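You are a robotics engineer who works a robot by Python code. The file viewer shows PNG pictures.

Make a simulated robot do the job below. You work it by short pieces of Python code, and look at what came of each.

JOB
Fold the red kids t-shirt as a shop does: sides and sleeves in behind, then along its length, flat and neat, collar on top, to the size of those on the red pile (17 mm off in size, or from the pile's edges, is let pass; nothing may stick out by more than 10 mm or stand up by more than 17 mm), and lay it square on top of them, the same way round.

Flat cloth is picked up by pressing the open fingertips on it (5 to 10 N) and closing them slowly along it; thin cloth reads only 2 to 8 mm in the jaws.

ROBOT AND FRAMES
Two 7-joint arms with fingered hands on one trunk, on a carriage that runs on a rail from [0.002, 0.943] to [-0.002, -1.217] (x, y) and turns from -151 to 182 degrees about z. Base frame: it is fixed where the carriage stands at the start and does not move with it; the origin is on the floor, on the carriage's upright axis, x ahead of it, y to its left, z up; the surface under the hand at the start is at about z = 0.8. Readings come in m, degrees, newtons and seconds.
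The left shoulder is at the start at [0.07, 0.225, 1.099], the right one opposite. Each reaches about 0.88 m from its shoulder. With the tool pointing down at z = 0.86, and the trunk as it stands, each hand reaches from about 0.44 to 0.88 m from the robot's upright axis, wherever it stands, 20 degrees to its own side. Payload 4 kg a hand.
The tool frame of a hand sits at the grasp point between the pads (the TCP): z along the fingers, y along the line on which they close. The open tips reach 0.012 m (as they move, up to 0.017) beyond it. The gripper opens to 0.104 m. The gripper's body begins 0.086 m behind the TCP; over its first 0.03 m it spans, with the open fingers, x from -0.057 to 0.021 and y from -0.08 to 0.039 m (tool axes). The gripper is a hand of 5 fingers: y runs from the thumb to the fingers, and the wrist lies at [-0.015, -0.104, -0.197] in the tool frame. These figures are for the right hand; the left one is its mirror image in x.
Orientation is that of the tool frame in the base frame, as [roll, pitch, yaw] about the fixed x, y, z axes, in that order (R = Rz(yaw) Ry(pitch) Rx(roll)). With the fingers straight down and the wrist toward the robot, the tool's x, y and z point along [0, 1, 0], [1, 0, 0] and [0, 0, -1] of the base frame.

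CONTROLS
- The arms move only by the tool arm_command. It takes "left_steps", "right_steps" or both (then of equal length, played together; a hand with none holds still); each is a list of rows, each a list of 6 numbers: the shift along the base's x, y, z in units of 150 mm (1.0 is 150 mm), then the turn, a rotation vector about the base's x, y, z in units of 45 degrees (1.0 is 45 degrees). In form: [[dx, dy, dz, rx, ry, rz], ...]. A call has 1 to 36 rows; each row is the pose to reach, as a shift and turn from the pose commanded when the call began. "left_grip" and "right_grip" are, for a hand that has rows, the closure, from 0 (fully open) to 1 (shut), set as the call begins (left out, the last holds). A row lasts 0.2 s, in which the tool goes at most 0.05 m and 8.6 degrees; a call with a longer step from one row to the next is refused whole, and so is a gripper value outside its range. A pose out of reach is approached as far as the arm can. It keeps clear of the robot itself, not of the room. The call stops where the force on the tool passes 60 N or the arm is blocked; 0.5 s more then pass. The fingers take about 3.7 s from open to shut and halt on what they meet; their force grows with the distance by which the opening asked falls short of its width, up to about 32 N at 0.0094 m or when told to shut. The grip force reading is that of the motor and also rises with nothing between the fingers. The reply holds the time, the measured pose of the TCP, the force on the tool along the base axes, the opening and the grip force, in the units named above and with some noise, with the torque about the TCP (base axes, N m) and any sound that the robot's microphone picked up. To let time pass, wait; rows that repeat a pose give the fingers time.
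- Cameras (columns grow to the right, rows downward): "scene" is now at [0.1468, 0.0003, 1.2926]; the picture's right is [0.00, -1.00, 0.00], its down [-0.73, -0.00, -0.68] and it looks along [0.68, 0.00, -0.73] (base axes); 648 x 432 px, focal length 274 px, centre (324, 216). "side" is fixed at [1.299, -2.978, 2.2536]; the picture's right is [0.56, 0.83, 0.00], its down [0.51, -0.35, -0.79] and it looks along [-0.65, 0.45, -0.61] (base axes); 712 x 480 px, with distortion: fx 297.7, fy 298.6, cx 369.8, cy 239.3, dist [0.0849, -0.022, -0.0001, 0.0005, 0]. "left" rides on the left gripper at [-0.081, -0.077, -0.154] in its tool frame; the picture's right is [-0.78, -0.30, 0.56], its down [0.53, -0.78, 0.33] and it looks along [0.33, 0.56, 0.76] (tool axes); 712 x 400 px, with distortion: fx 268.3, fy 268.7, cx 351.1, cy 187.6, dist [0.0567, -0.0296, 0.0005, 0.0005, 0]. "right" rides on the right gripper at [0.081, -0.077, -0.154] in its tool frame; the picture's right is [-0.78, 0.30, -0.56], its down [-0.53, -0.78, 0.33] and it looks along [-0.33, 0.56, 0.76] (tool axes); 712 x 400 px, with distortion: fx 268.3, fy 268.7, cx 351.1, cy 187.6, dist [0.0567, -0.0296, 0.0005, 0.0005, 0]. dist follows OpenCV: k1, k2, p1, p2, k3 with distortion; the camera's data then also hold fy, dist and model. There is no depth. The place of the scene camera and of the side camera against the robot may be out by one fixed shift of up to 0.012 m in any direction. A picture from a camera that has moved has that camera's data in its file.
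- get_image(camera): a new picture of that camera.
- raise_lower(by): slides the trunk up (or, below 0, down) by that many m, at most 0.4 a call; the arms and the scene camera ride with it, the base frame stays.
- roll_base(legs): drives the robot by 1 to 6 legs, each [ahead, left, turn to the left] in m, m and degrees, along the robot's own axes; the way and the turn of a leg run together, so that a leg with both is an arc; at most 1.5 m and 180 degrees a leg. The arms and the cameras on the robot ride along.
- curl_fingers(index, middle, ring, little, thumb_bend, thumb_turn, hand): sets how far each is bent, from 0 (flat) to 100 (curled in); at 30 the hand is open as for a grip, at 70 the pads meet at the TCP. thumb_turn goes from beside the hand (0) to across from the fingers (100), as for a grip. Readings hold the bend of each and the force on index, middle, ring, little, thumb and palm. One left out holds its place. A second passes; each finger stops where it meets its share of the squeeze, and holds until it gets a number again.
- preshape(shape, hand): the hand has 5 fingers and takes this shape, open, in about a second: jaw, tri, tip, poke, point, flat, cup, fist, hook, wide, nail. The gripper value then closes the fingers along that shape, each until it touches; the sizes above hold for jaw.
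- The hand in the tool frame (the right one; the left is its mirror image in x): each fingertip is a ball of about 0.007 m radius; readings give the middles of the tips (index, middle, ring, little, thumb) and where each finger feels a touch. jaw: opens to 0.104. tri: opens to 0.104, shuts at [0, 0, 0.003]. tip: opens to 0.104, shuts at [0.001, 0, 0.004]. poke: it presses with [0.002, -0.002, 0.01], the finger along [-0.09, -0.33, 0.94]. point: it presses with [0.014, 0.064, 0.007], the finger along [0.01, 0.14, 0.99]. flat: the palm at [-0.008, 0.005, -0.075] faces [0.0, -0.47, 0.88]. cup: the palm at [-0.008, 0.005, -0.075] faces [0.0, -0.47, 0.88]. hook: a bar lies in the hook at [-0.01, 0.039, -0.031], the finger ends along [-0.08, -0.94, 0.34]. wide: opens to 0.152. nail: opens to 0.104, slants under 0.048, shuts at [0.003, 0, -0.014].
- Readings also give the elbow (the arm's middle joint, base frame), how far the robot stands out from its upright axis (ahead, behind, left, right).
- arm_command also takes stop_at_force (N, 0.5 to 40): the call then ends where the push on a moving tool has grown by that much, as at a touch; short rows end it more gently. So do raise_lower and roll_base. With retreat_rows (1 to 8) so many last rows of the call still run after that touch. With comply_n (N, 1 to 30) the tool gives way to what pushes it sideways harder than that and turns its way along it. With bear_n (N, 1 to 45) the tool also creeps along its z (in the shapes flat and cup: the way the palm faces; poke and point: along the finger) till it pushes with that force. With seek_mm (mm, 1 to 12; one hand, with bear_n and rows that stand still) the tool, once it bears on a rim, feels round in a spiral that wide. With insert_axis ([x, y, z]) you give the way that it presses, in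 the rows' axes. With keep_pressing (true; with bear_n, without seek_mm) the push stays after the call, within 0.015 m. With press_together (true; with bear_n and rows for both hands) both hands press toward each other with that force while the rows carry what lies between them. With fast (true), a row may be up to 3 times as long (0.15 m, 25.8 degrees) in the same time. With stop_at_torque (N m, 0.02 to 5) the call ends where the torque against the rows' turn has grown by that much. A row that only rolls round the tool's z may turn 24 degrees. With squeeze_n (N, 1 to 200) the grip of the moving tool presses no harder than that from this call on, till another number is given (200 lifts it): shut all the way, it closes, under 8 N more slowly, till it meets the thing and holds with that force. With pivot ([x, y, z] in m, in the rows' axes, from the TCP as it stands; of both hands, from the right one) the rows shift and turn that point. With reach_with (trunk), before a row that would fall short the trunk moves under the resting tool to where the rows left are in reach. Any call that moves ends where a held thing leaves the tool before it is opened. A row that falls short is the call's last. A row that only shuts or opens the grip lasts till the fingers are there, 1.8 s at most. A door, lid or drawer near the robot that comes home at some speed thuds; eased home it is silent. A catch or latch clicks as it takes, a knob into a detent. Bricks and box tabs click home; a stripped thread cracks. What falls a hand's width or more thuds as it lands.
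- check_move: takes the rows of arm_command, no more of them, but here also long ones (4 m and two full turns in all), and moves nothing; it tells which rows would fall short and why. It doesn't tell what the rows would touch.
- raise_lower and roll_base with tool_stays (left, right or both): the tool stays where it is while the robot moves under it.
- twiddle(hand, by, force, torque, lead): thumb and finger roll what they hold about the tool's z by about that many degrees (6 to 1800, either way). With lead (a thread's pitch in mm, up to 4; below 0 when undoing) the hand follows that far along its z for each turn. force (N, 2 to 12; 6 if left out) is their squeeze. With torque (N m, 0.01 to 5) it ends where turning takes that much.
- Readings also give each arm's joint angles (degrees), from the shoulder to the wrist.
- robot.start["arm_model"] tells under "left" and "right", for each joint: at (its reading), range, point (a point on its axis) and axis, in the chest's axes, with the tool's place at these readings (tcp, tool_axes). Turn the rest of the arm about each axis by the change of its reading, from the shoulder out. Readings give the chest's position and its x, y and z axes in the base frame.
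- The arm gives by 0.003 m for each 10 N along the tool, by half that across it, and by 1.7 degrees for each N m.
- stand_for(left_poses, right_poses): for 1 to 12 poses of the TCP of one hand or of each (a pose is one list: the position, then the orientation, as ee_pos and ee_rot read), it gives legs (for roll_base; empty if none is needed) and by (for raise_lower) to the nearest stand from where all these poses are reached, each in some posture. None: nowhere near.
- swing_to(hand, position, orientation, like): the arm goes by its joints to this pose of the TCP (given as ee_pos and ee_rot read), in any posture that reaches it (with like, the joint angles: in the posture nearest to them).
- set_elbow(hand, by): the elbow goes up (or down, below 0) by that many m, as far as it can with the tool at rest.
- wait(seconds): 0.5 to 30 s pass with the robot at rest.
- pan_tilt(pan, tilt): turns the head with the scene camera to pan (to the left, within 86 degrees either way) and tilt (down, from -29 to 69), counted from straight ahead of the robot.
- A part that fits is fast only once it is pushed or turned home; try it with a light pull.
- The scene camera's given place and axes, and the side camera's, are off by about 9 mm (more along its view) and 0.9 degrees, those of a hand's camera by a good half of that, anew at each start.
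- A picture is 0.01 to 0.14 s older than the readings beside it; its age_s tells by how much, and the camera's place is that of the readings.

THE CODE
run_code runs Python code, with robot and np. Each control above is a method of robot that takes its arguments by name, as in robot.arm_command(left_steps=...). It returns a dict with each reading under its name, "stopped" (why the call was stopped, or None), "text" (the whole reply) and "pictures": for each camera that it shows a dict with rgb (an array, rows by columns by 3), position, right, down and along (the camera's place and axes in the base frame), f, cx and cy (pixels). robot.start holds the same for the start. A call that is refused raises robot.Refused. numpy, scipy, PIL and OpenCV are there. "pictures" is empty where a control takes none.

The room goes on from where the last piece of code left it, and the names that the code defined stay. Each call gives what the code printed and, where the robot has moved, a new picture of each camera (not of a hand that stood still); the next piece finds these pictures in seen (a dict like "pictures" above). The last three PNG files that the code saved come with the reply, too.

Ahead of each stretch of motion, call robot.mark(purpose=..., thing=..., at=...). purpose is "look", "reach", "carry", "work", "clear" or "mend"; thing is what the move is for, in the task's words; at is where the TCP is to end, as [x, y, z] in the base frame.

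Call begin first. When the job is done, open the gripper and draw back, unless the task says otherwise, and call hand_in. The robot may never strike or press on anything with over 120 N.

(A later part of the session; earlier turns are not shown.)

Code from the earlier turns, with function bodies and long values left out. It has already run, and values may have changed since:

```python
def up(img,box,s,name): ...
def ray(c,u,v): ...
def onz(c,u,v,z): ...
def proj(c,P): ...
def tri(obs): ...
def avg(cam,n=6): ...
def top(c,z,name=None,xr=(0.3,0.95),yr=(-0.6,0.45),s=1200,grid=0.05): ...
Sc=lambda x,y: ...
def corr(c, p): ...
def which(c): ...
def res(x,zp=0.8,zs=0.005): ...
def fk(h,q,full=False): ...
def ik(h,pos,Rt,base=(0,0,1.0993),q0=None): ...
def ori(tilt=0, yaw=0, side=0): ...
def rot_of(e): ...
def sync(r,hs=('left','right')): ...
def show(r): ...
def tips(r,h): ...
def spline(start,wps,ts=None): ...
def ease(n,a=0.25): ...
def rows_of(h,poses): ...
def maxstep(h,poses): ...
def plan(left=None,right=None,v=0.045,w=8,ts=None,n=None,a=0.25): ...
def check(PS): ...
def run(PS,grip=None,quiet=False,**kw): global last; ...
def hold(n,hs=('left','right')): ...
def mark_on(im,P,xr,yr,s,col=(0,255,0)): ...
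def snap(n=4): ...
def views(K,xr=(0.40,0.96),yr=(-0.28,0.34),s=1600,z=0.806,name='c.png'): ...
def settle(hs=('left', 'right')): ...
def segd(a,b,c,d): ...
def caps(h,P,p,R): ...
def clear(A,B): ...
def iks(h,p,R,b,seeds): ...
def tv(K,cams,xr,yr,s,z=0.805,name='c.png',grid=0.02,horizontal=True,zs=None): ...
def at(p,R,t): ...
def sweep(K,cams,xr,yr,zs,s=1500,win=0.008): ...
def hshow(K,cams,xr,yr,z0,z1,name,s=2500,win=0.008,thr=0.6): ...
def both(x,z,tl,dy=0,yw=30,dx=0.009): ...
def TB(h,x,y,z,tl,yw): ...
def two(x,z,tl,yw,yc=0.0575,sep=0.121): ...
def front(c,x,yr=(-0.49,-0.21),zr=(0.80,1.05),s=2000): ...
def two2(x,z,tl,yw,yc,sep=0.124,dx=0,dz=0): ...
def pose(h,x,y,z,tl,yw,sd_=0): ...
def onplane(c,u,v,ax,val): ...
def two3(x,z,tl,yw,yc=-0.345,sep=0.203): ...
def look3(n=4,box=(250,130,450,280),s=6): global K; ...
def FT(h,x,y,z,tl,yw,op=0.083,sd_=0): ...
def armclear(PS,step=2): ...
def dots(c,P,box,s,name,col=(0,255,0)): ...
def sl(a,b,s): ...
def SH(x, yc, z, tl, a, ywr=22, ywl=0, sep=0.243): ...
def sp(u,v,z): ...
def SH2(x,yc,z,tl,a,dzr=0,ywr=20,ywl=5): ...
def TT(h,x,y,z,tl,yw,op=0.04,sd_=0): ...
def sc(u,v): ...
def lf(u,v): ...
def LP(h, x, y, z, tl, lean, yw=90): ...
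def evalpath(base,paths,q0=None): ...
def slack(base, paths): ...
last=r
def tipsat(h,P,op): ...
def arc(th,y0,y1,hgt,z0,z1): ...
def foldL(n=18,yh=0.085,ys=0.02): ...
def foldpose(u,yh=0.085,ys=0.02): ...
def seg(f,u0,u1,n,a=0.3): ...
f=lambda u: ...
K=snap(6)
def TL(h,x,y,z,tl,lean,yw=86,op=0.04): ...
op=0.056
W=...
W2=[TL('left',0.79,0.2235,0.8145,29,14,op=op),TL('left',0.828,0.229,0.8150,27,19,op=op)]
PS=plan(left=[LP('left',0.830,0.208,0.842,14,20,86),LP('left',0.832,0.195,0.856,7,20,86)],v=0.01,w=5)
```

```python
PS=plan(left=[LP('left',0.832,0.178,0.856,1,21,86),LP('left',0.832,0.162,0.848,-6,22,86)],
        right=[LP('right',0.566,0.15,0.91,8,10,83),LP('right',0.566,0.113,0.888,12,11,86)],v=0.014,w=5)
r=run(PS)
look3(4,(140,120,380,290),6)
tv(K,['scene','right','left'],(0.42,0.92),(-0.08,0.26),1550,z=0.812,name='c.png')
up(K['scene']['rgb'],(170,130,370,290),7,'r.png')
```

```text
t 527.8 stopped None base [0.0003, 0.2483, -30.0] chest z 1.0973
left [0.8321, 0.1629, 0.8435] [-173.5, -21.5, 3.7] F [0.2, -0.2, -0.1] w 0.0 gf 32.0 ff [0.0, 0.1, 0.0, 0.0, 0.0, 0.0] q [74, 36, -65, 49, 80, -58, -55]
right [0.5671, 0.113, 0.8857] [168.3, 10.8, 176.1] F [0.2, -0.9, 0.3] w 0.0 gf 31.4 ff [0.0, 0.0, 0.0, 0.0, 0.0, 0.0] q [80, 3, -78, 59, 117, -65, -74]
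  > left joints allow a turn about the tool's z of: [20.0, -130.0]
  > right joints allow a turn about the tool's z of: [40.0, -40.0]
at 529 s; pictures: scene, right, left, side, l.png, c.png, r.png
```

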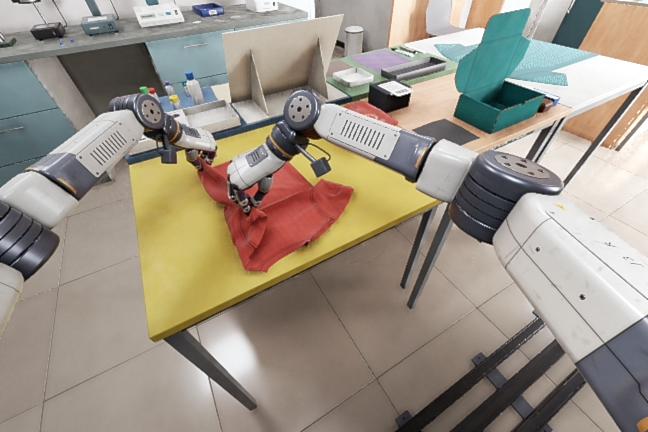

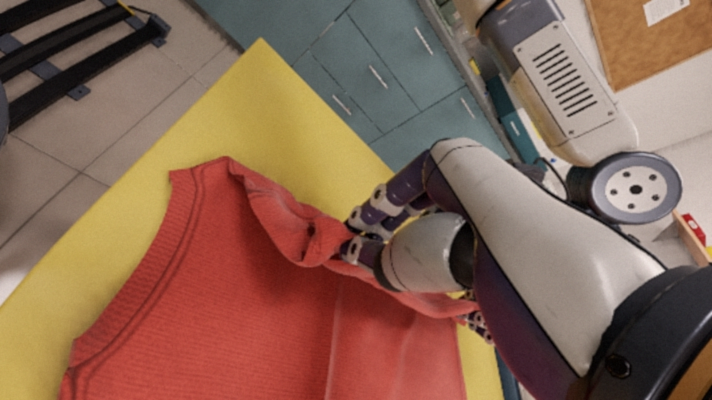

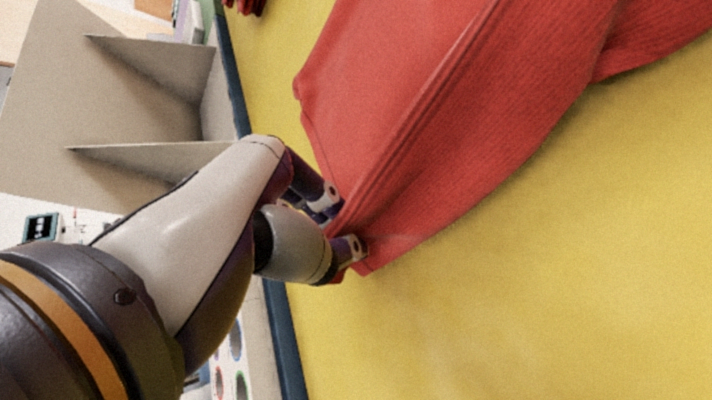

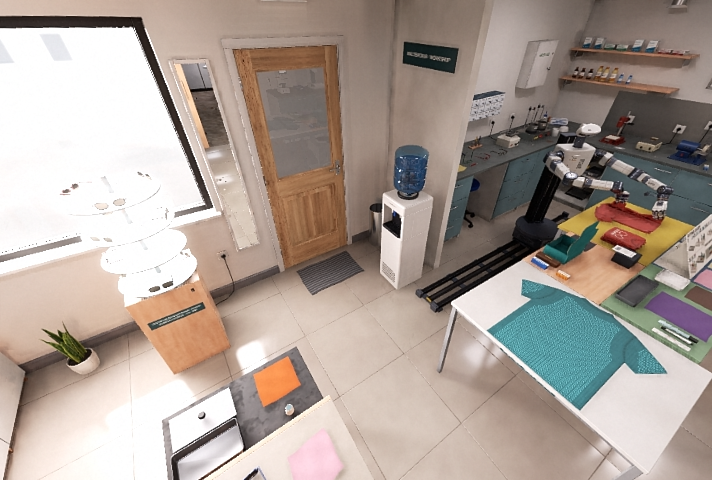

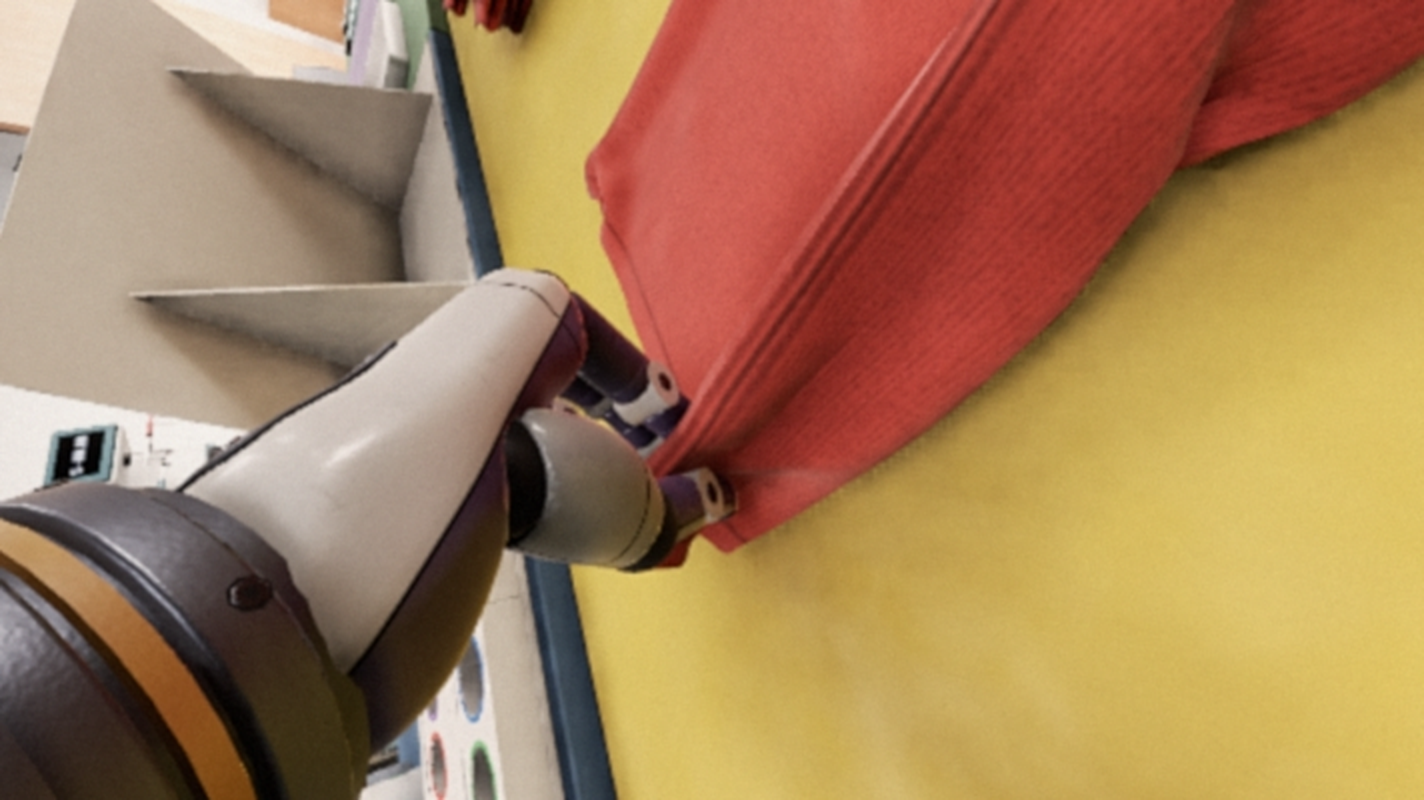

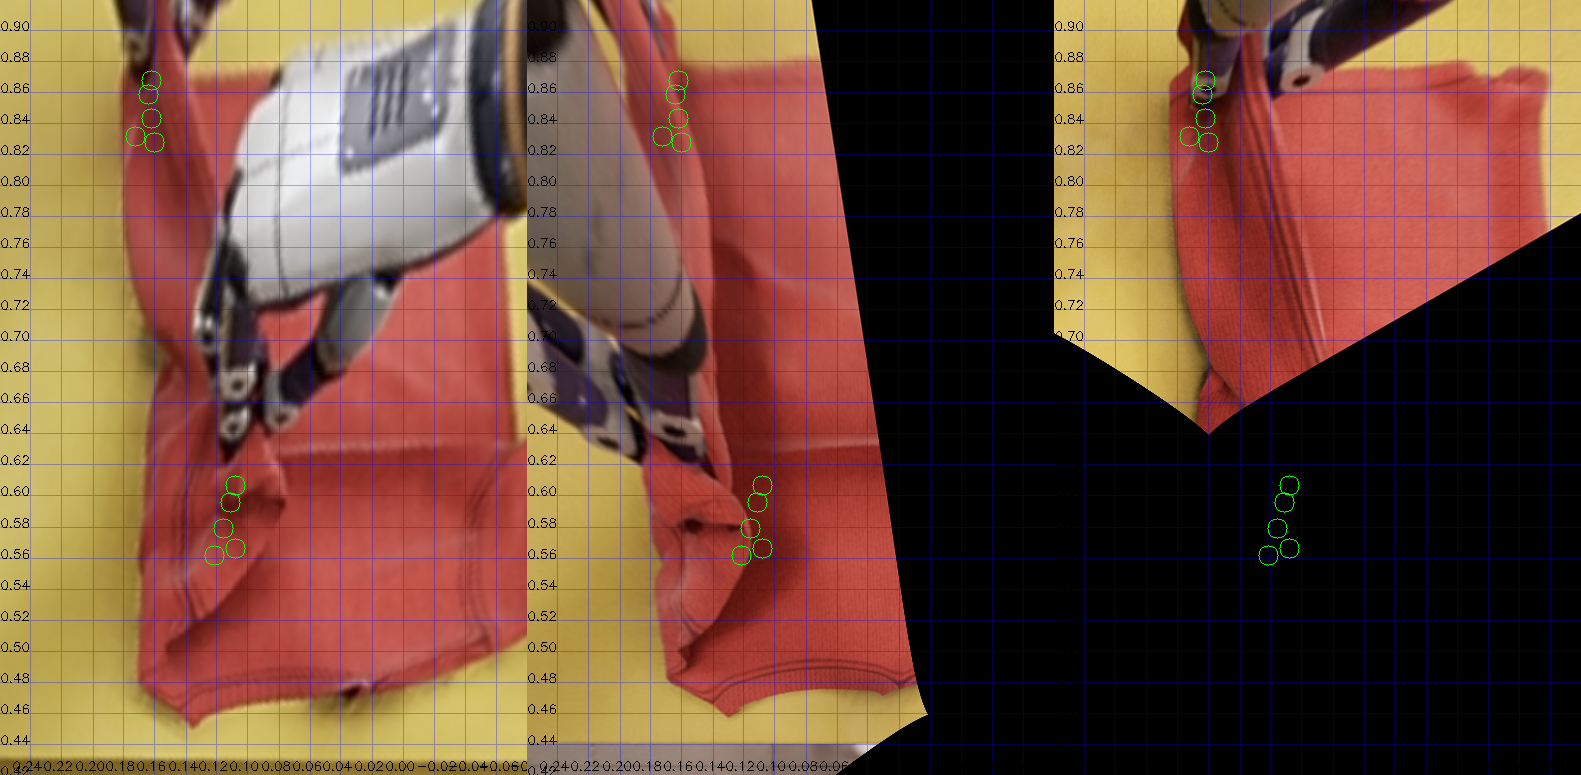

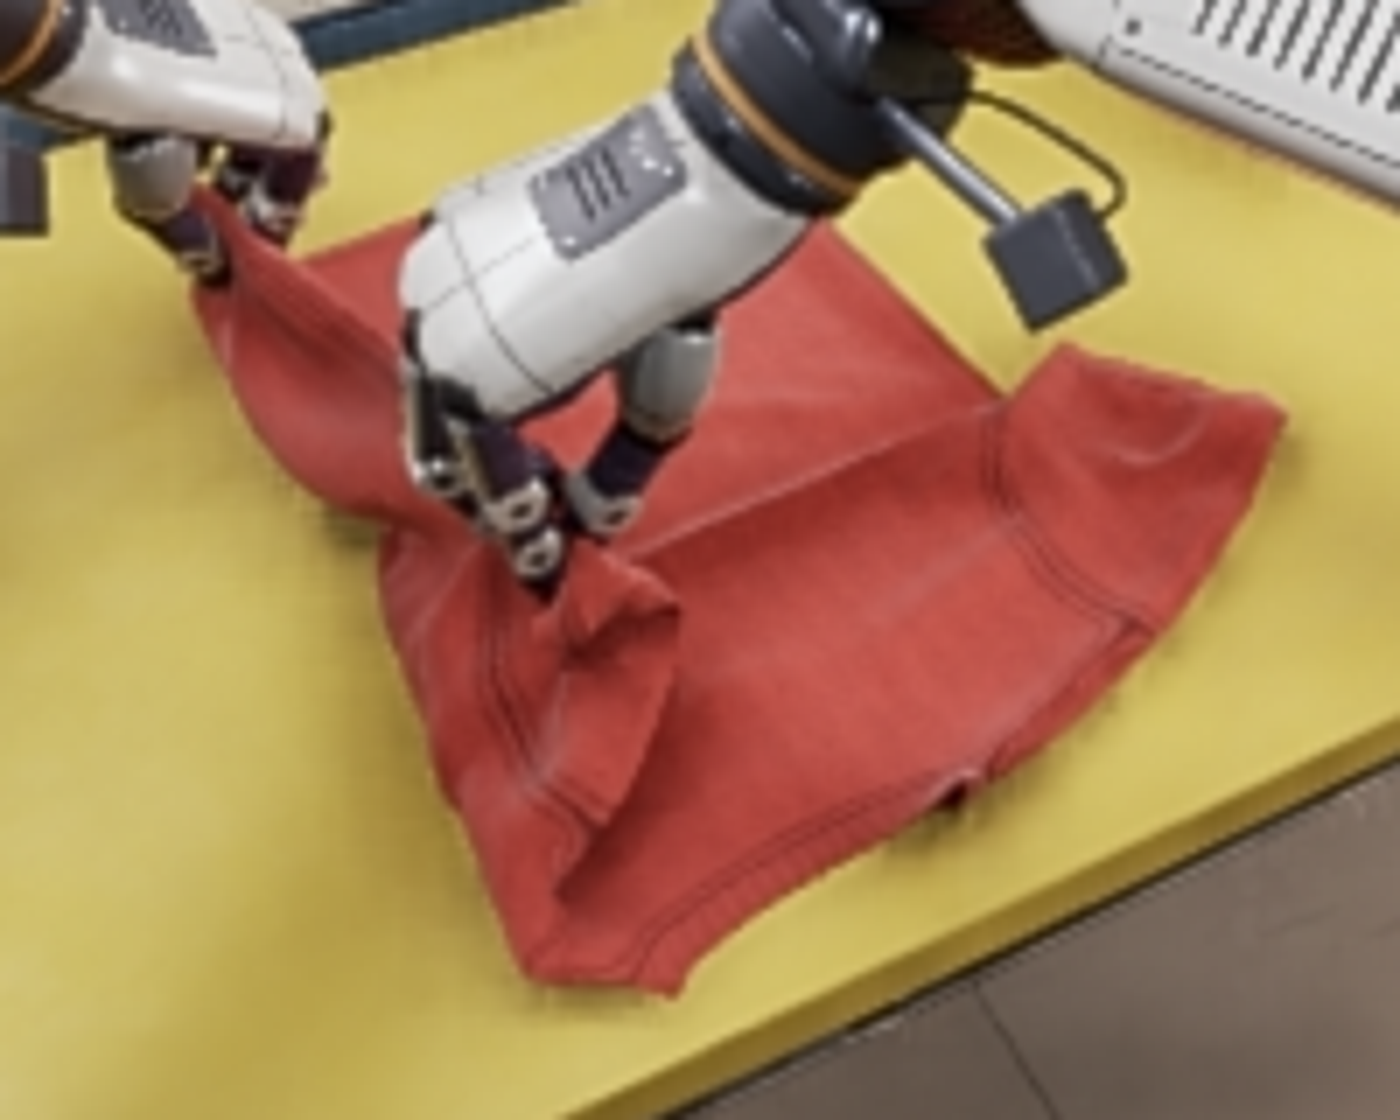

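```python
PS=plan(left=[LP('left',0.838,0.153,0.841,-11,23,86),LP('left',0.841,0.146,0.831,-15,24,86)],
        right=[LP('right',0.565,0.09,0.867,16,12,88),LP('right',0.565,0.074,0.842,20,12,90)],v=0.012,w=5)
check(PS)
r=run(PS)
look3(4,(140,120,380,290),6)
tv(K,['scene','right','left'],(0.42,0.92),(-0.08,0.26),1550,z=0.810,name='c.png')
up(K['scene']['rgb'],(170,130,370,290),7,'r.png')
```

```text
7 rows: every row is in reach
left fingertips at the last pose, as now bent (base frame): [[0.837, 0.144, 0.82], [0.852, 0.147, 0.825], [0.867, 0.148, 0.837], [0.876, 0.145, 0.854], [0.84, 0.157, 0.826]]
right fingertips at the last pose, as now bent (base frame): [[0.56, 0.082, 0.836], [0.578, 0.078, 0.839], [0.594, 0.074, 0.845], [0.606, 0.071, 0.86], [0.566, 0.069, 0.835]]
t 530.2 stopped None base [0.0003, 0.2483, -30.0] chest z 1.0973
left [0.8404, 0.1466, 0.8266] [-164.5, -23.4, 3.9] F [-0.3, -0.1, 0.2] w 0.0 gf 32.6 ff [0.1, 0.0, 0.0, 0.0, 0.0, 0.1] q [77, 28, -70, 40, 72, -59, -50]
right [0.5664, 0.0746, 0.8402] [160.3, 12.2, 179.8] F [0.5, -1.2, 0.1] w 0.0 gf 32.2 ff [0.0, 0.1, 0.0, 0.0, 0.0, 0.1] q [72, 3, -72, 48, 122, -73, -93]
  > left joints allow a turn about the tool's z of: [10.0, -120.0]
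  > right joints allow a turn about the tool's z of: [50.0, -30.0]
at 533 s; pictures: scene, right, left, side, l.png, c.png, r.png
```

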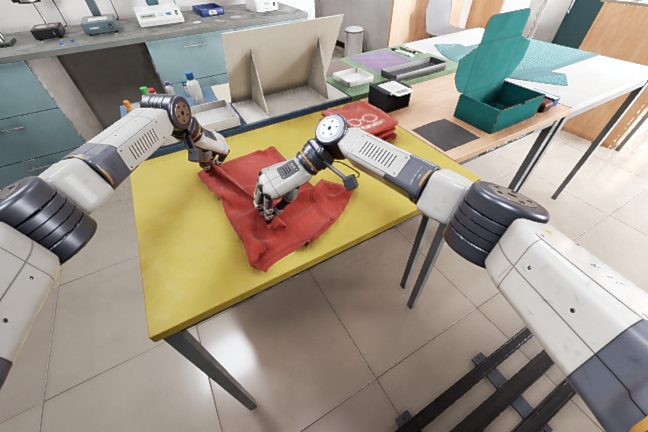

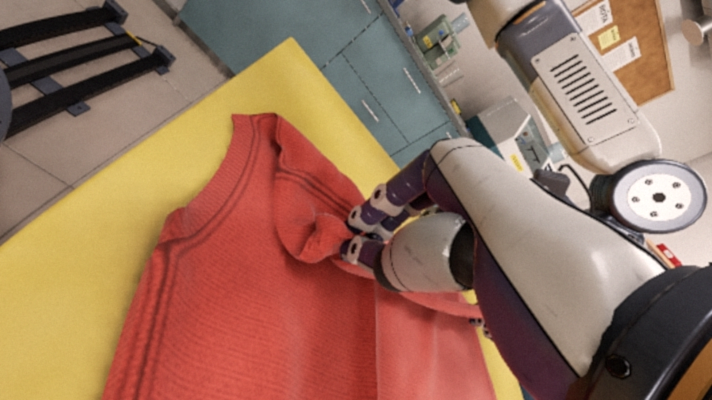

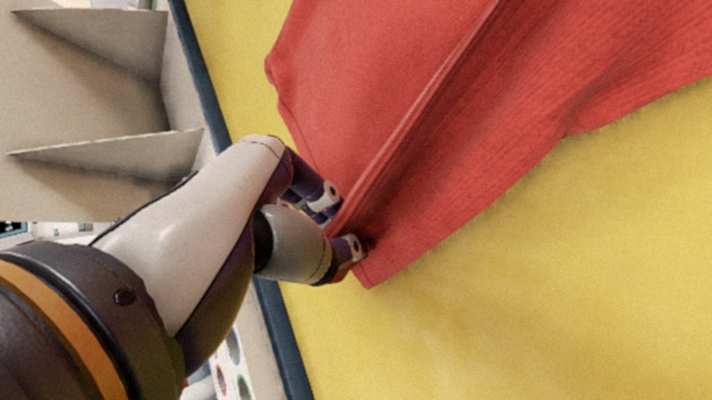

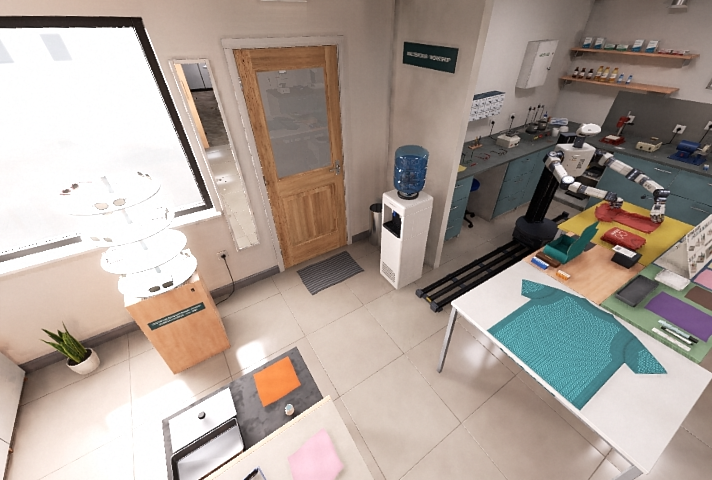

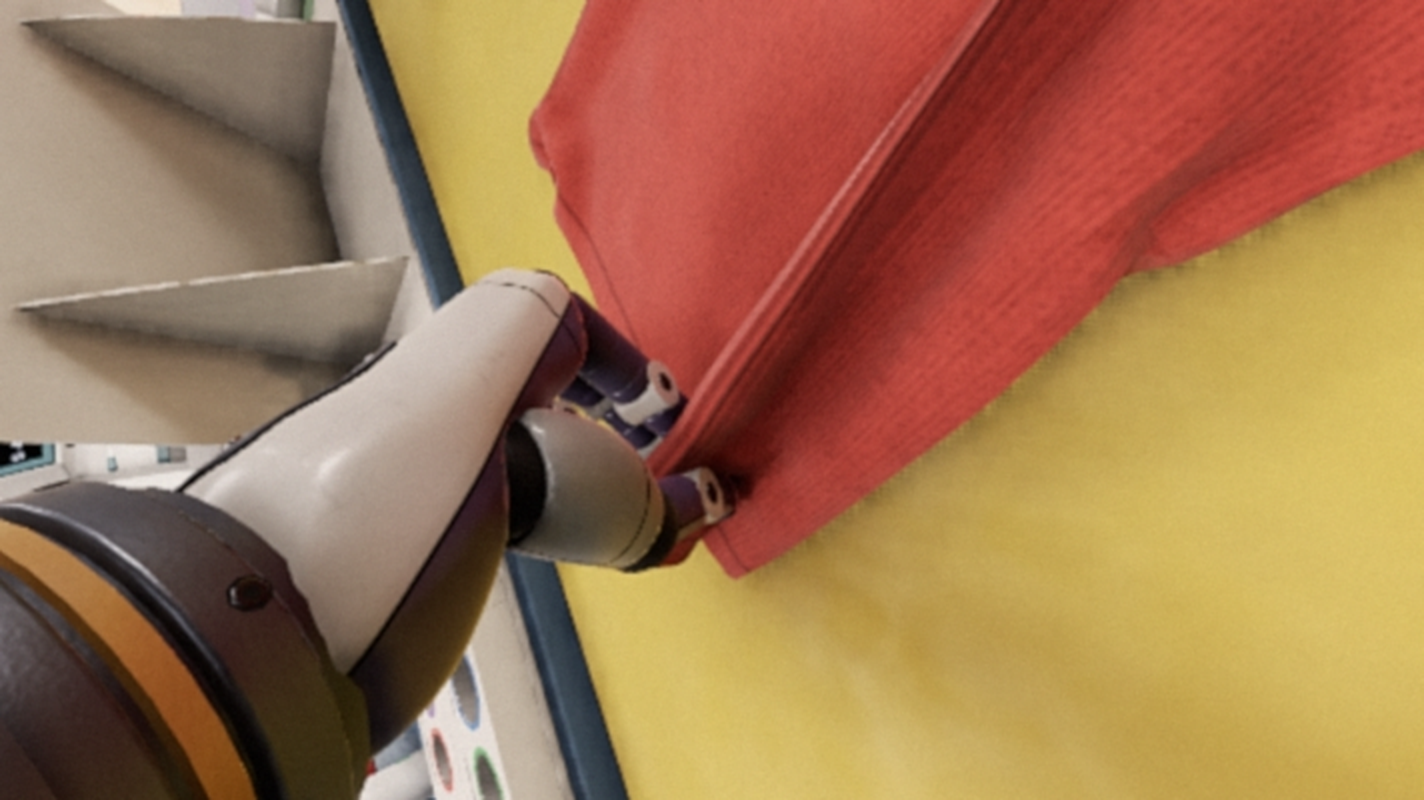

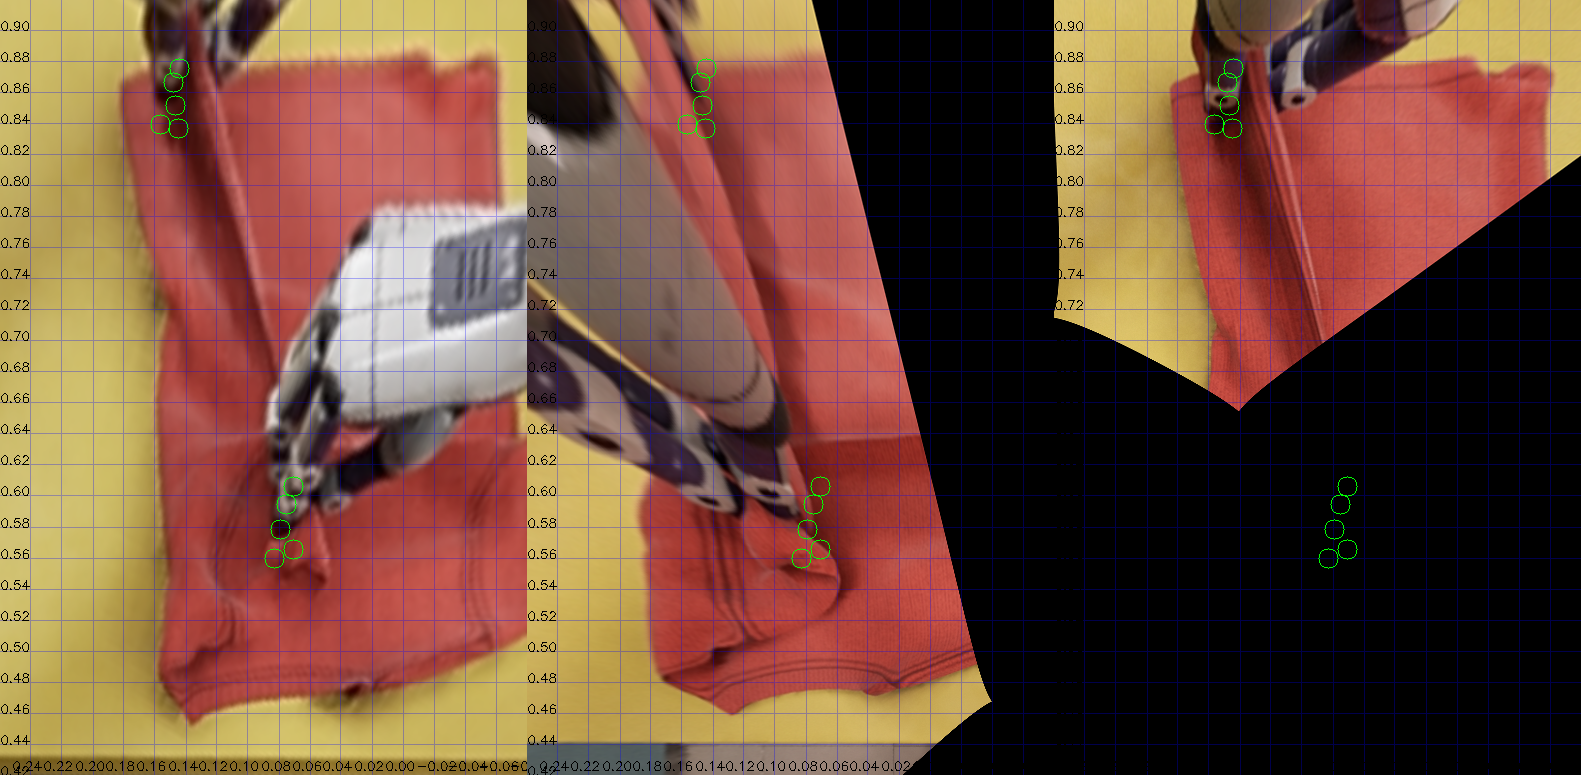

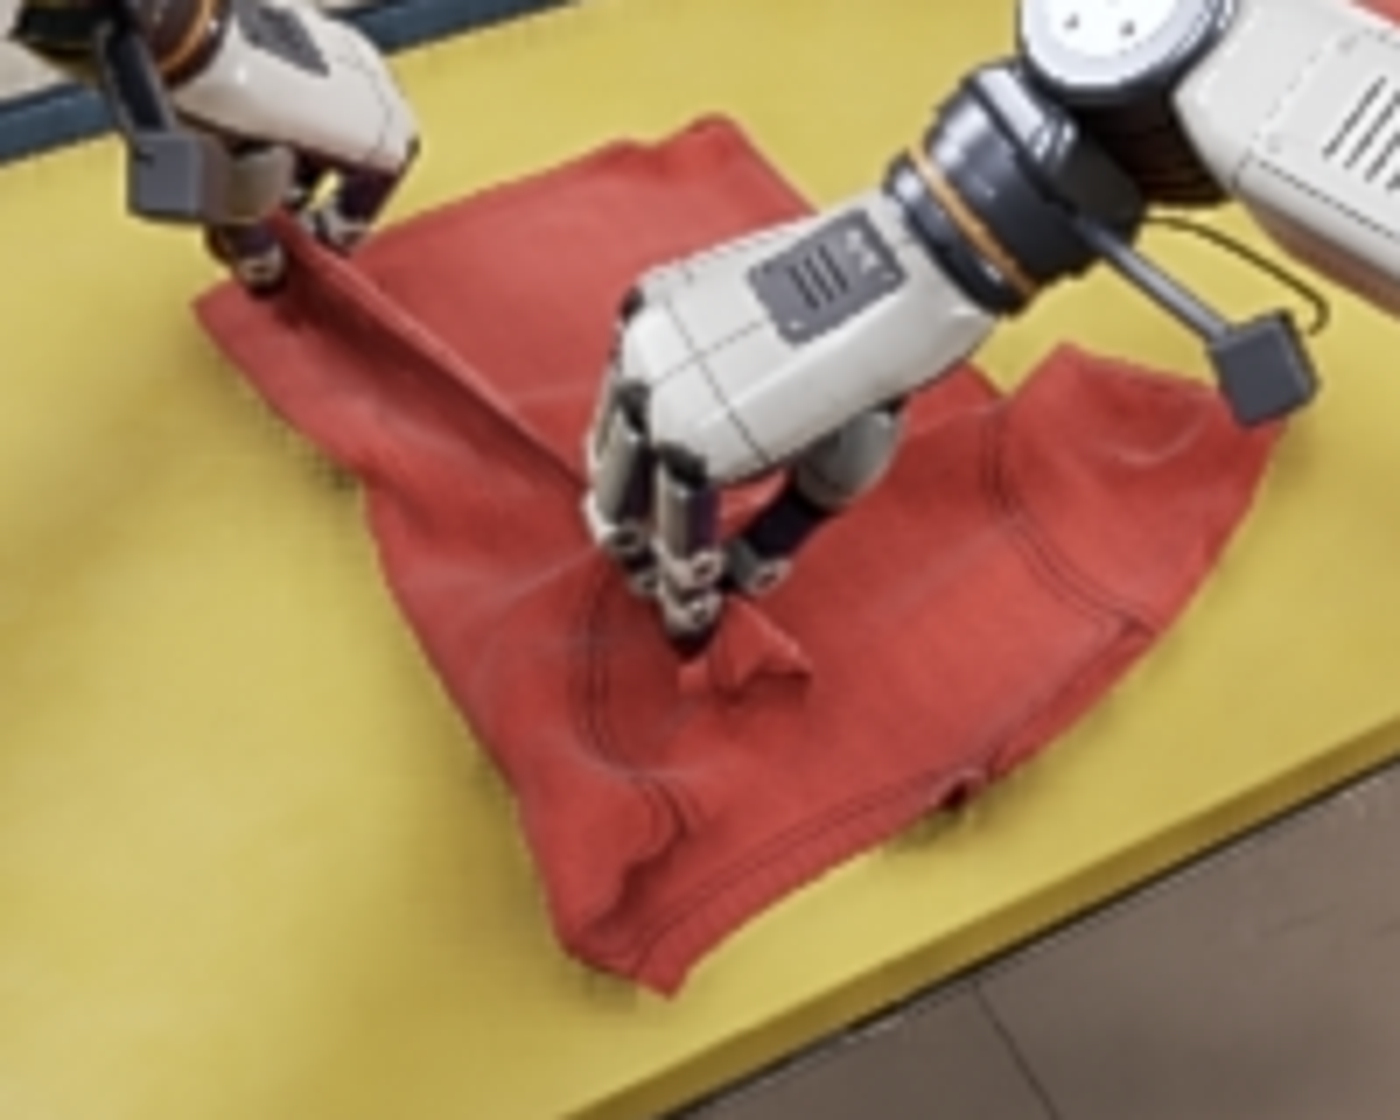

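```python
PS=plan(left=[LP('left',0.839,0.135,0.829,-16,24,86)],
        right=[LP('right',0.570,0.082,0.833,21,12,90),LP('right',0.572,0.092,0.829,22,12,90)],v=0.006,w=5)
r=run(PS)
look3(4,(140,120,380,290),6)
tv(K,['scene','right','left'],(0.42,0.92),(-0.08,0.26),1550,z=0.810,name='c.png')
up(K['scene']['rgb'],(170,130,370,290),7,'r.png')
```

```text
t 537.3 stopped None base [0.0003, 0.2483, -30.0] chest z 1.0971
left [0.839, 0.136, 0.8243] [-163.4, -23.6, 3.4] F [-0.1, -0.2, 0.2] w 0.0 gf 32.3 ff [0.0, 0.0, 0.0, 0.1, 0.0, 0.1] q [78, 26, -70, 38, 72, -59, -50]
right [0.5728, 0.0919, 0.8274] [158.3, 12.0, 179.9] F [0.3, -1.7, 0.6] w 0.0 gf 32.4 ff [0.0, 0.1, 0.0, 0.0, 0.1, 0.0] q [72, 0, -73, 43, 124, -73, -97]
  > left joints allow a turn about the tool's z of: [10.0, -120.0]
  > right joints allow a turn about the tool's z of: [50.0, -20.0]
at 537 s; pictures: scene, right, left, side, l.png, c.png, r.png
```

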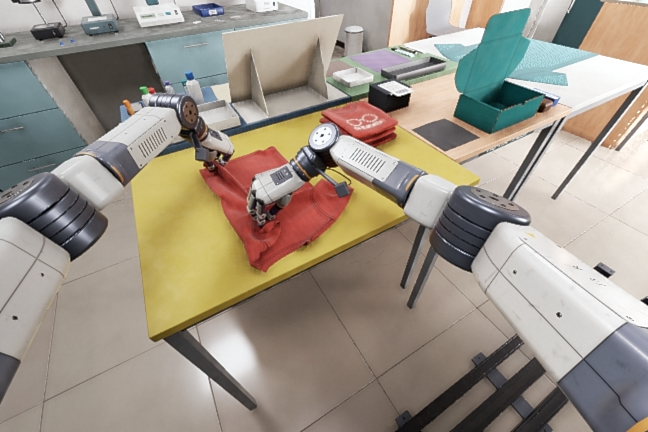

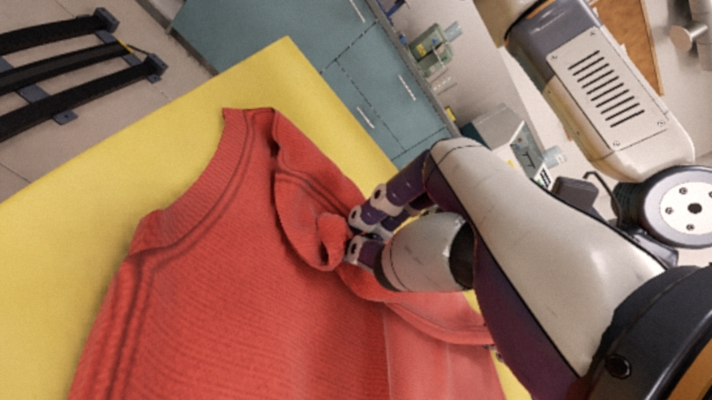

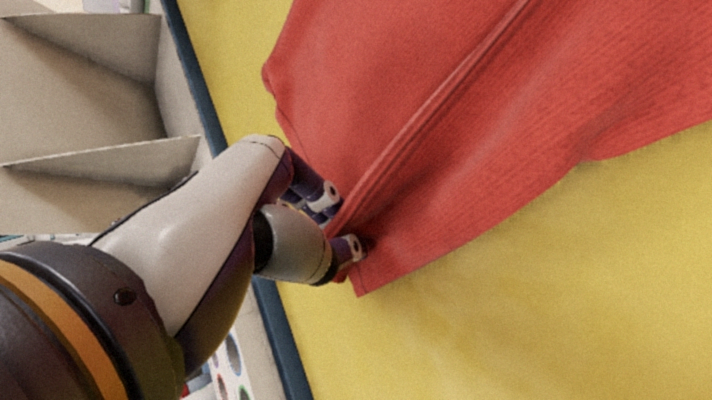

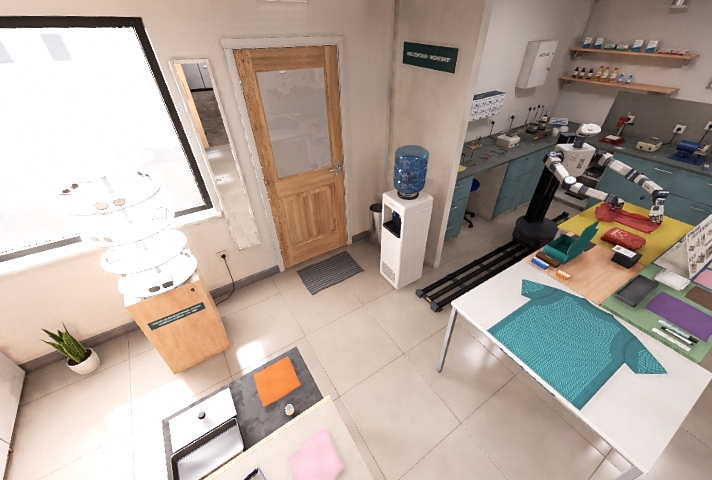

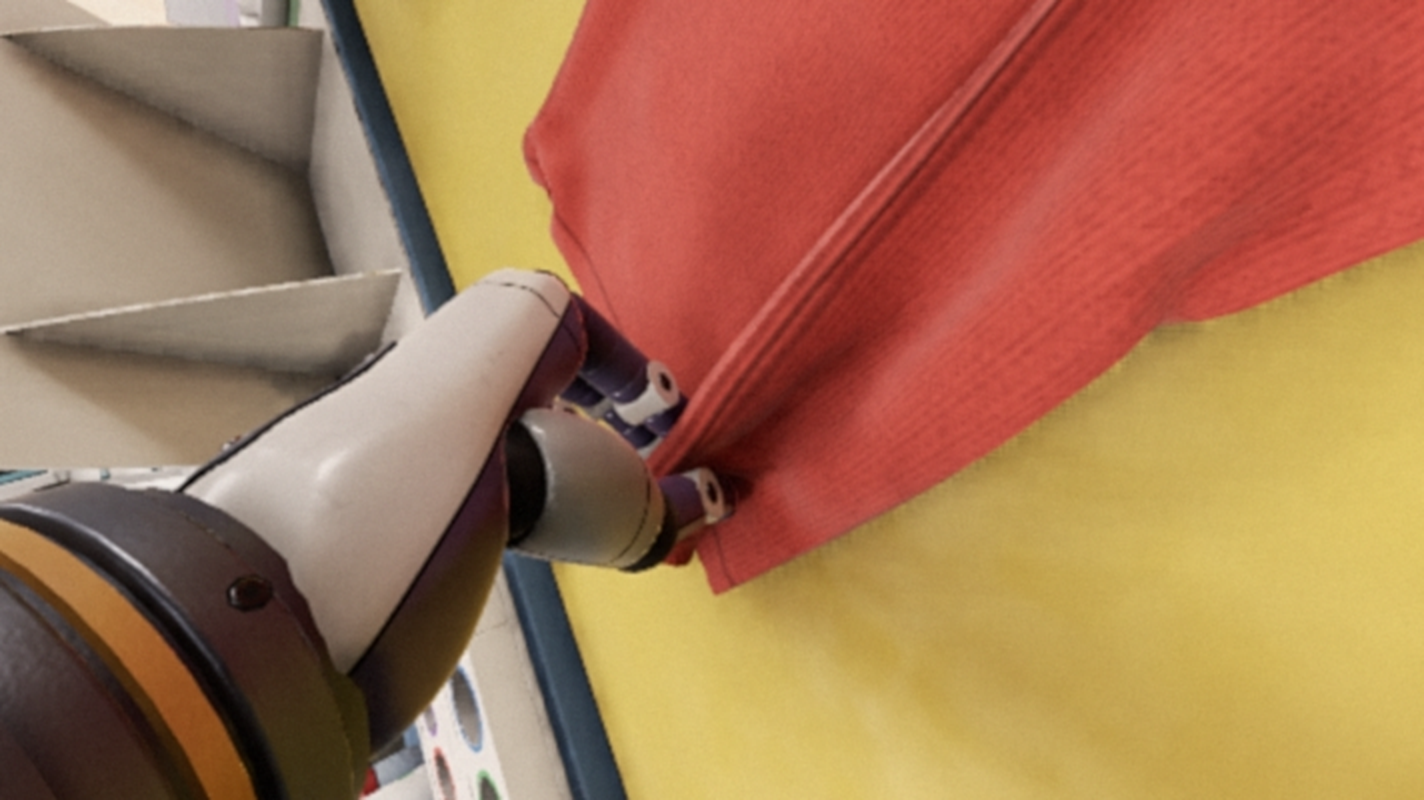

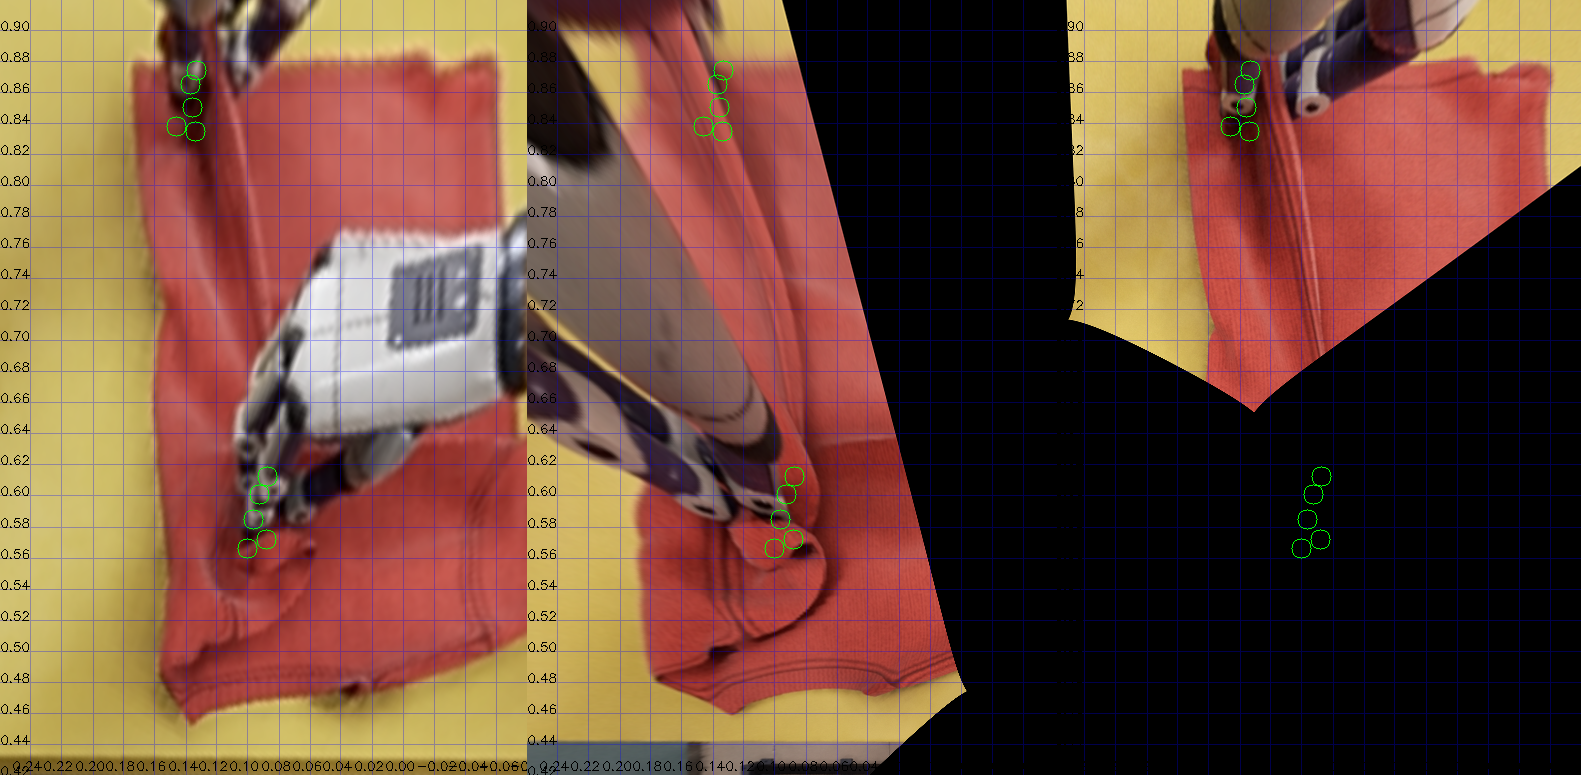

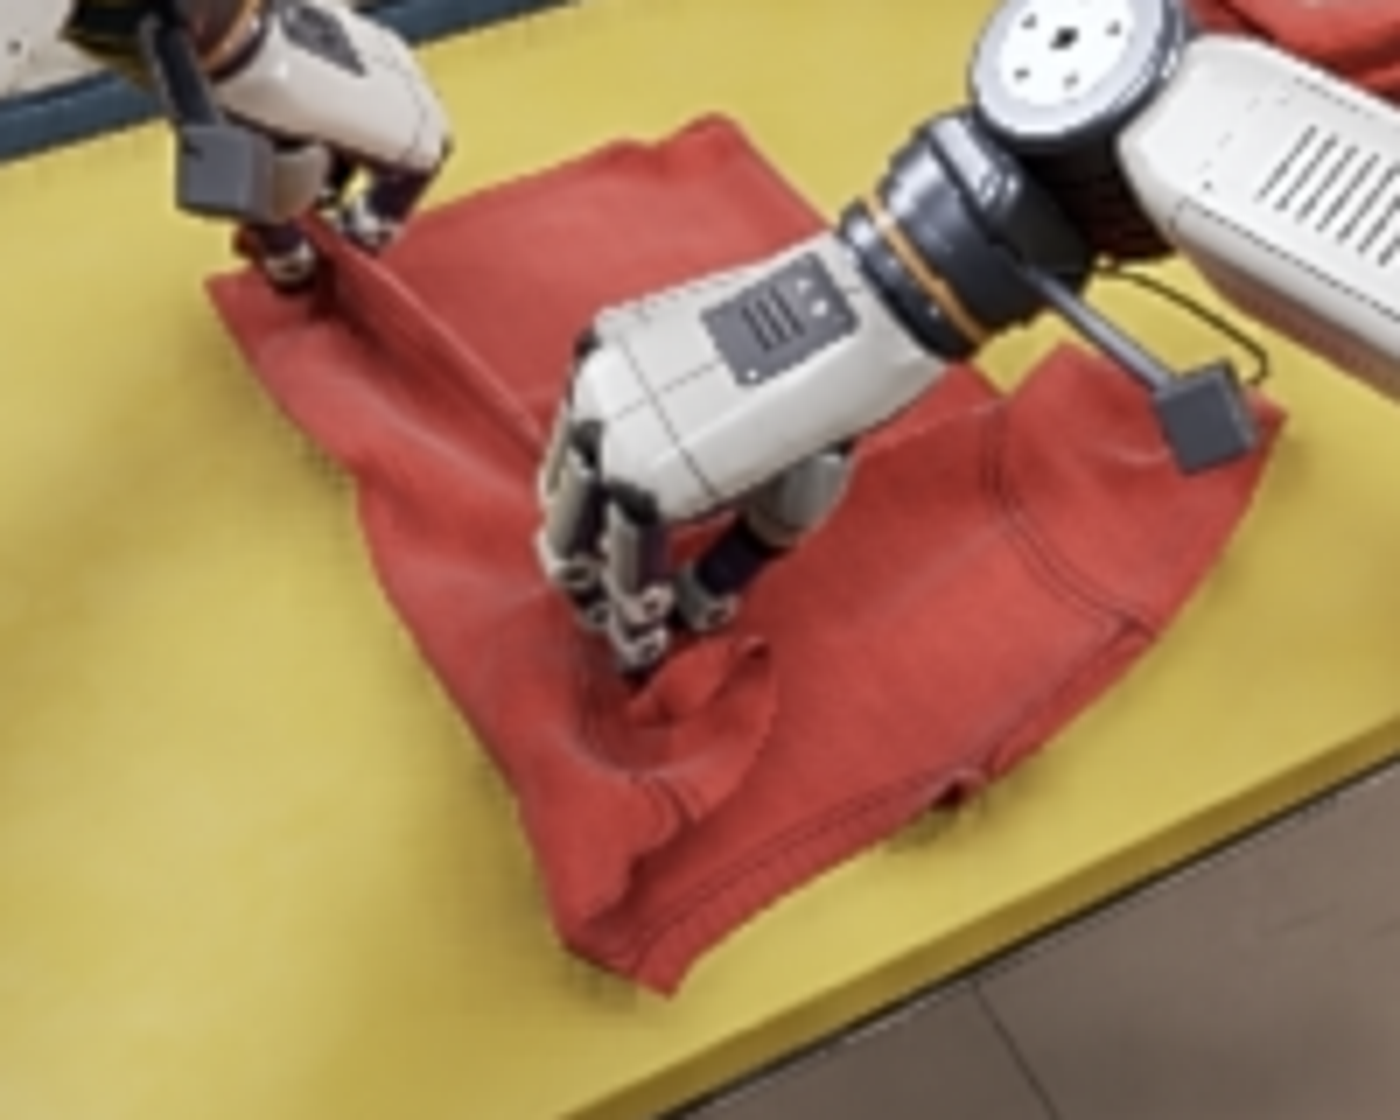

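```python
robot.mark(purpose='clear',thing='left side and sleeve of the red t-shirt',at=[0.57,0.01,0.84])
PS=plan(left=[LP('left',0.839,0.133,0.832,-15,24,86),LP('left',0.837,0.105,0.842,-6,24,86)],
        right=[LP('right',0.569,0.080,0.842,19,12,90),LP('right',0.567,0.012,0.838,4,14,90)],n=12,ts=[0,0.2,1],a=0.3)
check(PS)
r=run(PS,grip=0.6)
look3(4,(140,120,380,290),6)
tv(K,['scene','right','left'],(0.42,0.92),(-0.08,0.26),1550,z=0.812,name='c.png')
up(K['scene']['rgb'],(170,130,370,290),7,'l.png')
```

```text
12 rows: every row is in reach
left fingertips at the last pose, as now bent (base frame): [[0.833, 0.103, 0.831], [0.848, 0.105, 0.837], [0.863, 0.107, 0.848], [0.872, 0.105, 0.865], [0.837, 0.116, 0.836]]
right fingertips at the last pose, as now bent (base frame): [[0.562, 0.019, 0.83], [0.58, 0.015, 0.834], [0.596, 0.012, 0.842], [0.607, 0.012, 0.858], [0.568, 0.006, 0.833]]
t 540.2 stopped None base [0.0003, 0.2483, -30.0] chest z 1.0977
left [0.8369, 0.1055, 0.8375] [-173.2, -23.7, 3.8] F [-0.1, -0.2, 0.0] w 0.0411 gf 0.0 ff [0.1, 0.1, 0.0, 0.0, 0.0, 0.0] q [76, 26, -65, 40, 76, -55, -55]
right [0.5684, 0.0113, 0.836] [176.2, 14.1, -179.9] F [0.4, -1.2, 0.3] w 0.0426 gf 0.0 ff [0.0, 0.1, 0.0, 0.0, 0.1, 0.0] q [78, 8, -80, 54, 115, -69, -88]
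  > left joints allow a turn about the tool's z of: [10.0, -130.0]
  > right joints allow a turn about the tool's z of: [50.0, -40.0]
at 540 s; pictures: scene, right, left, side, r.png, c.png, l.png
```

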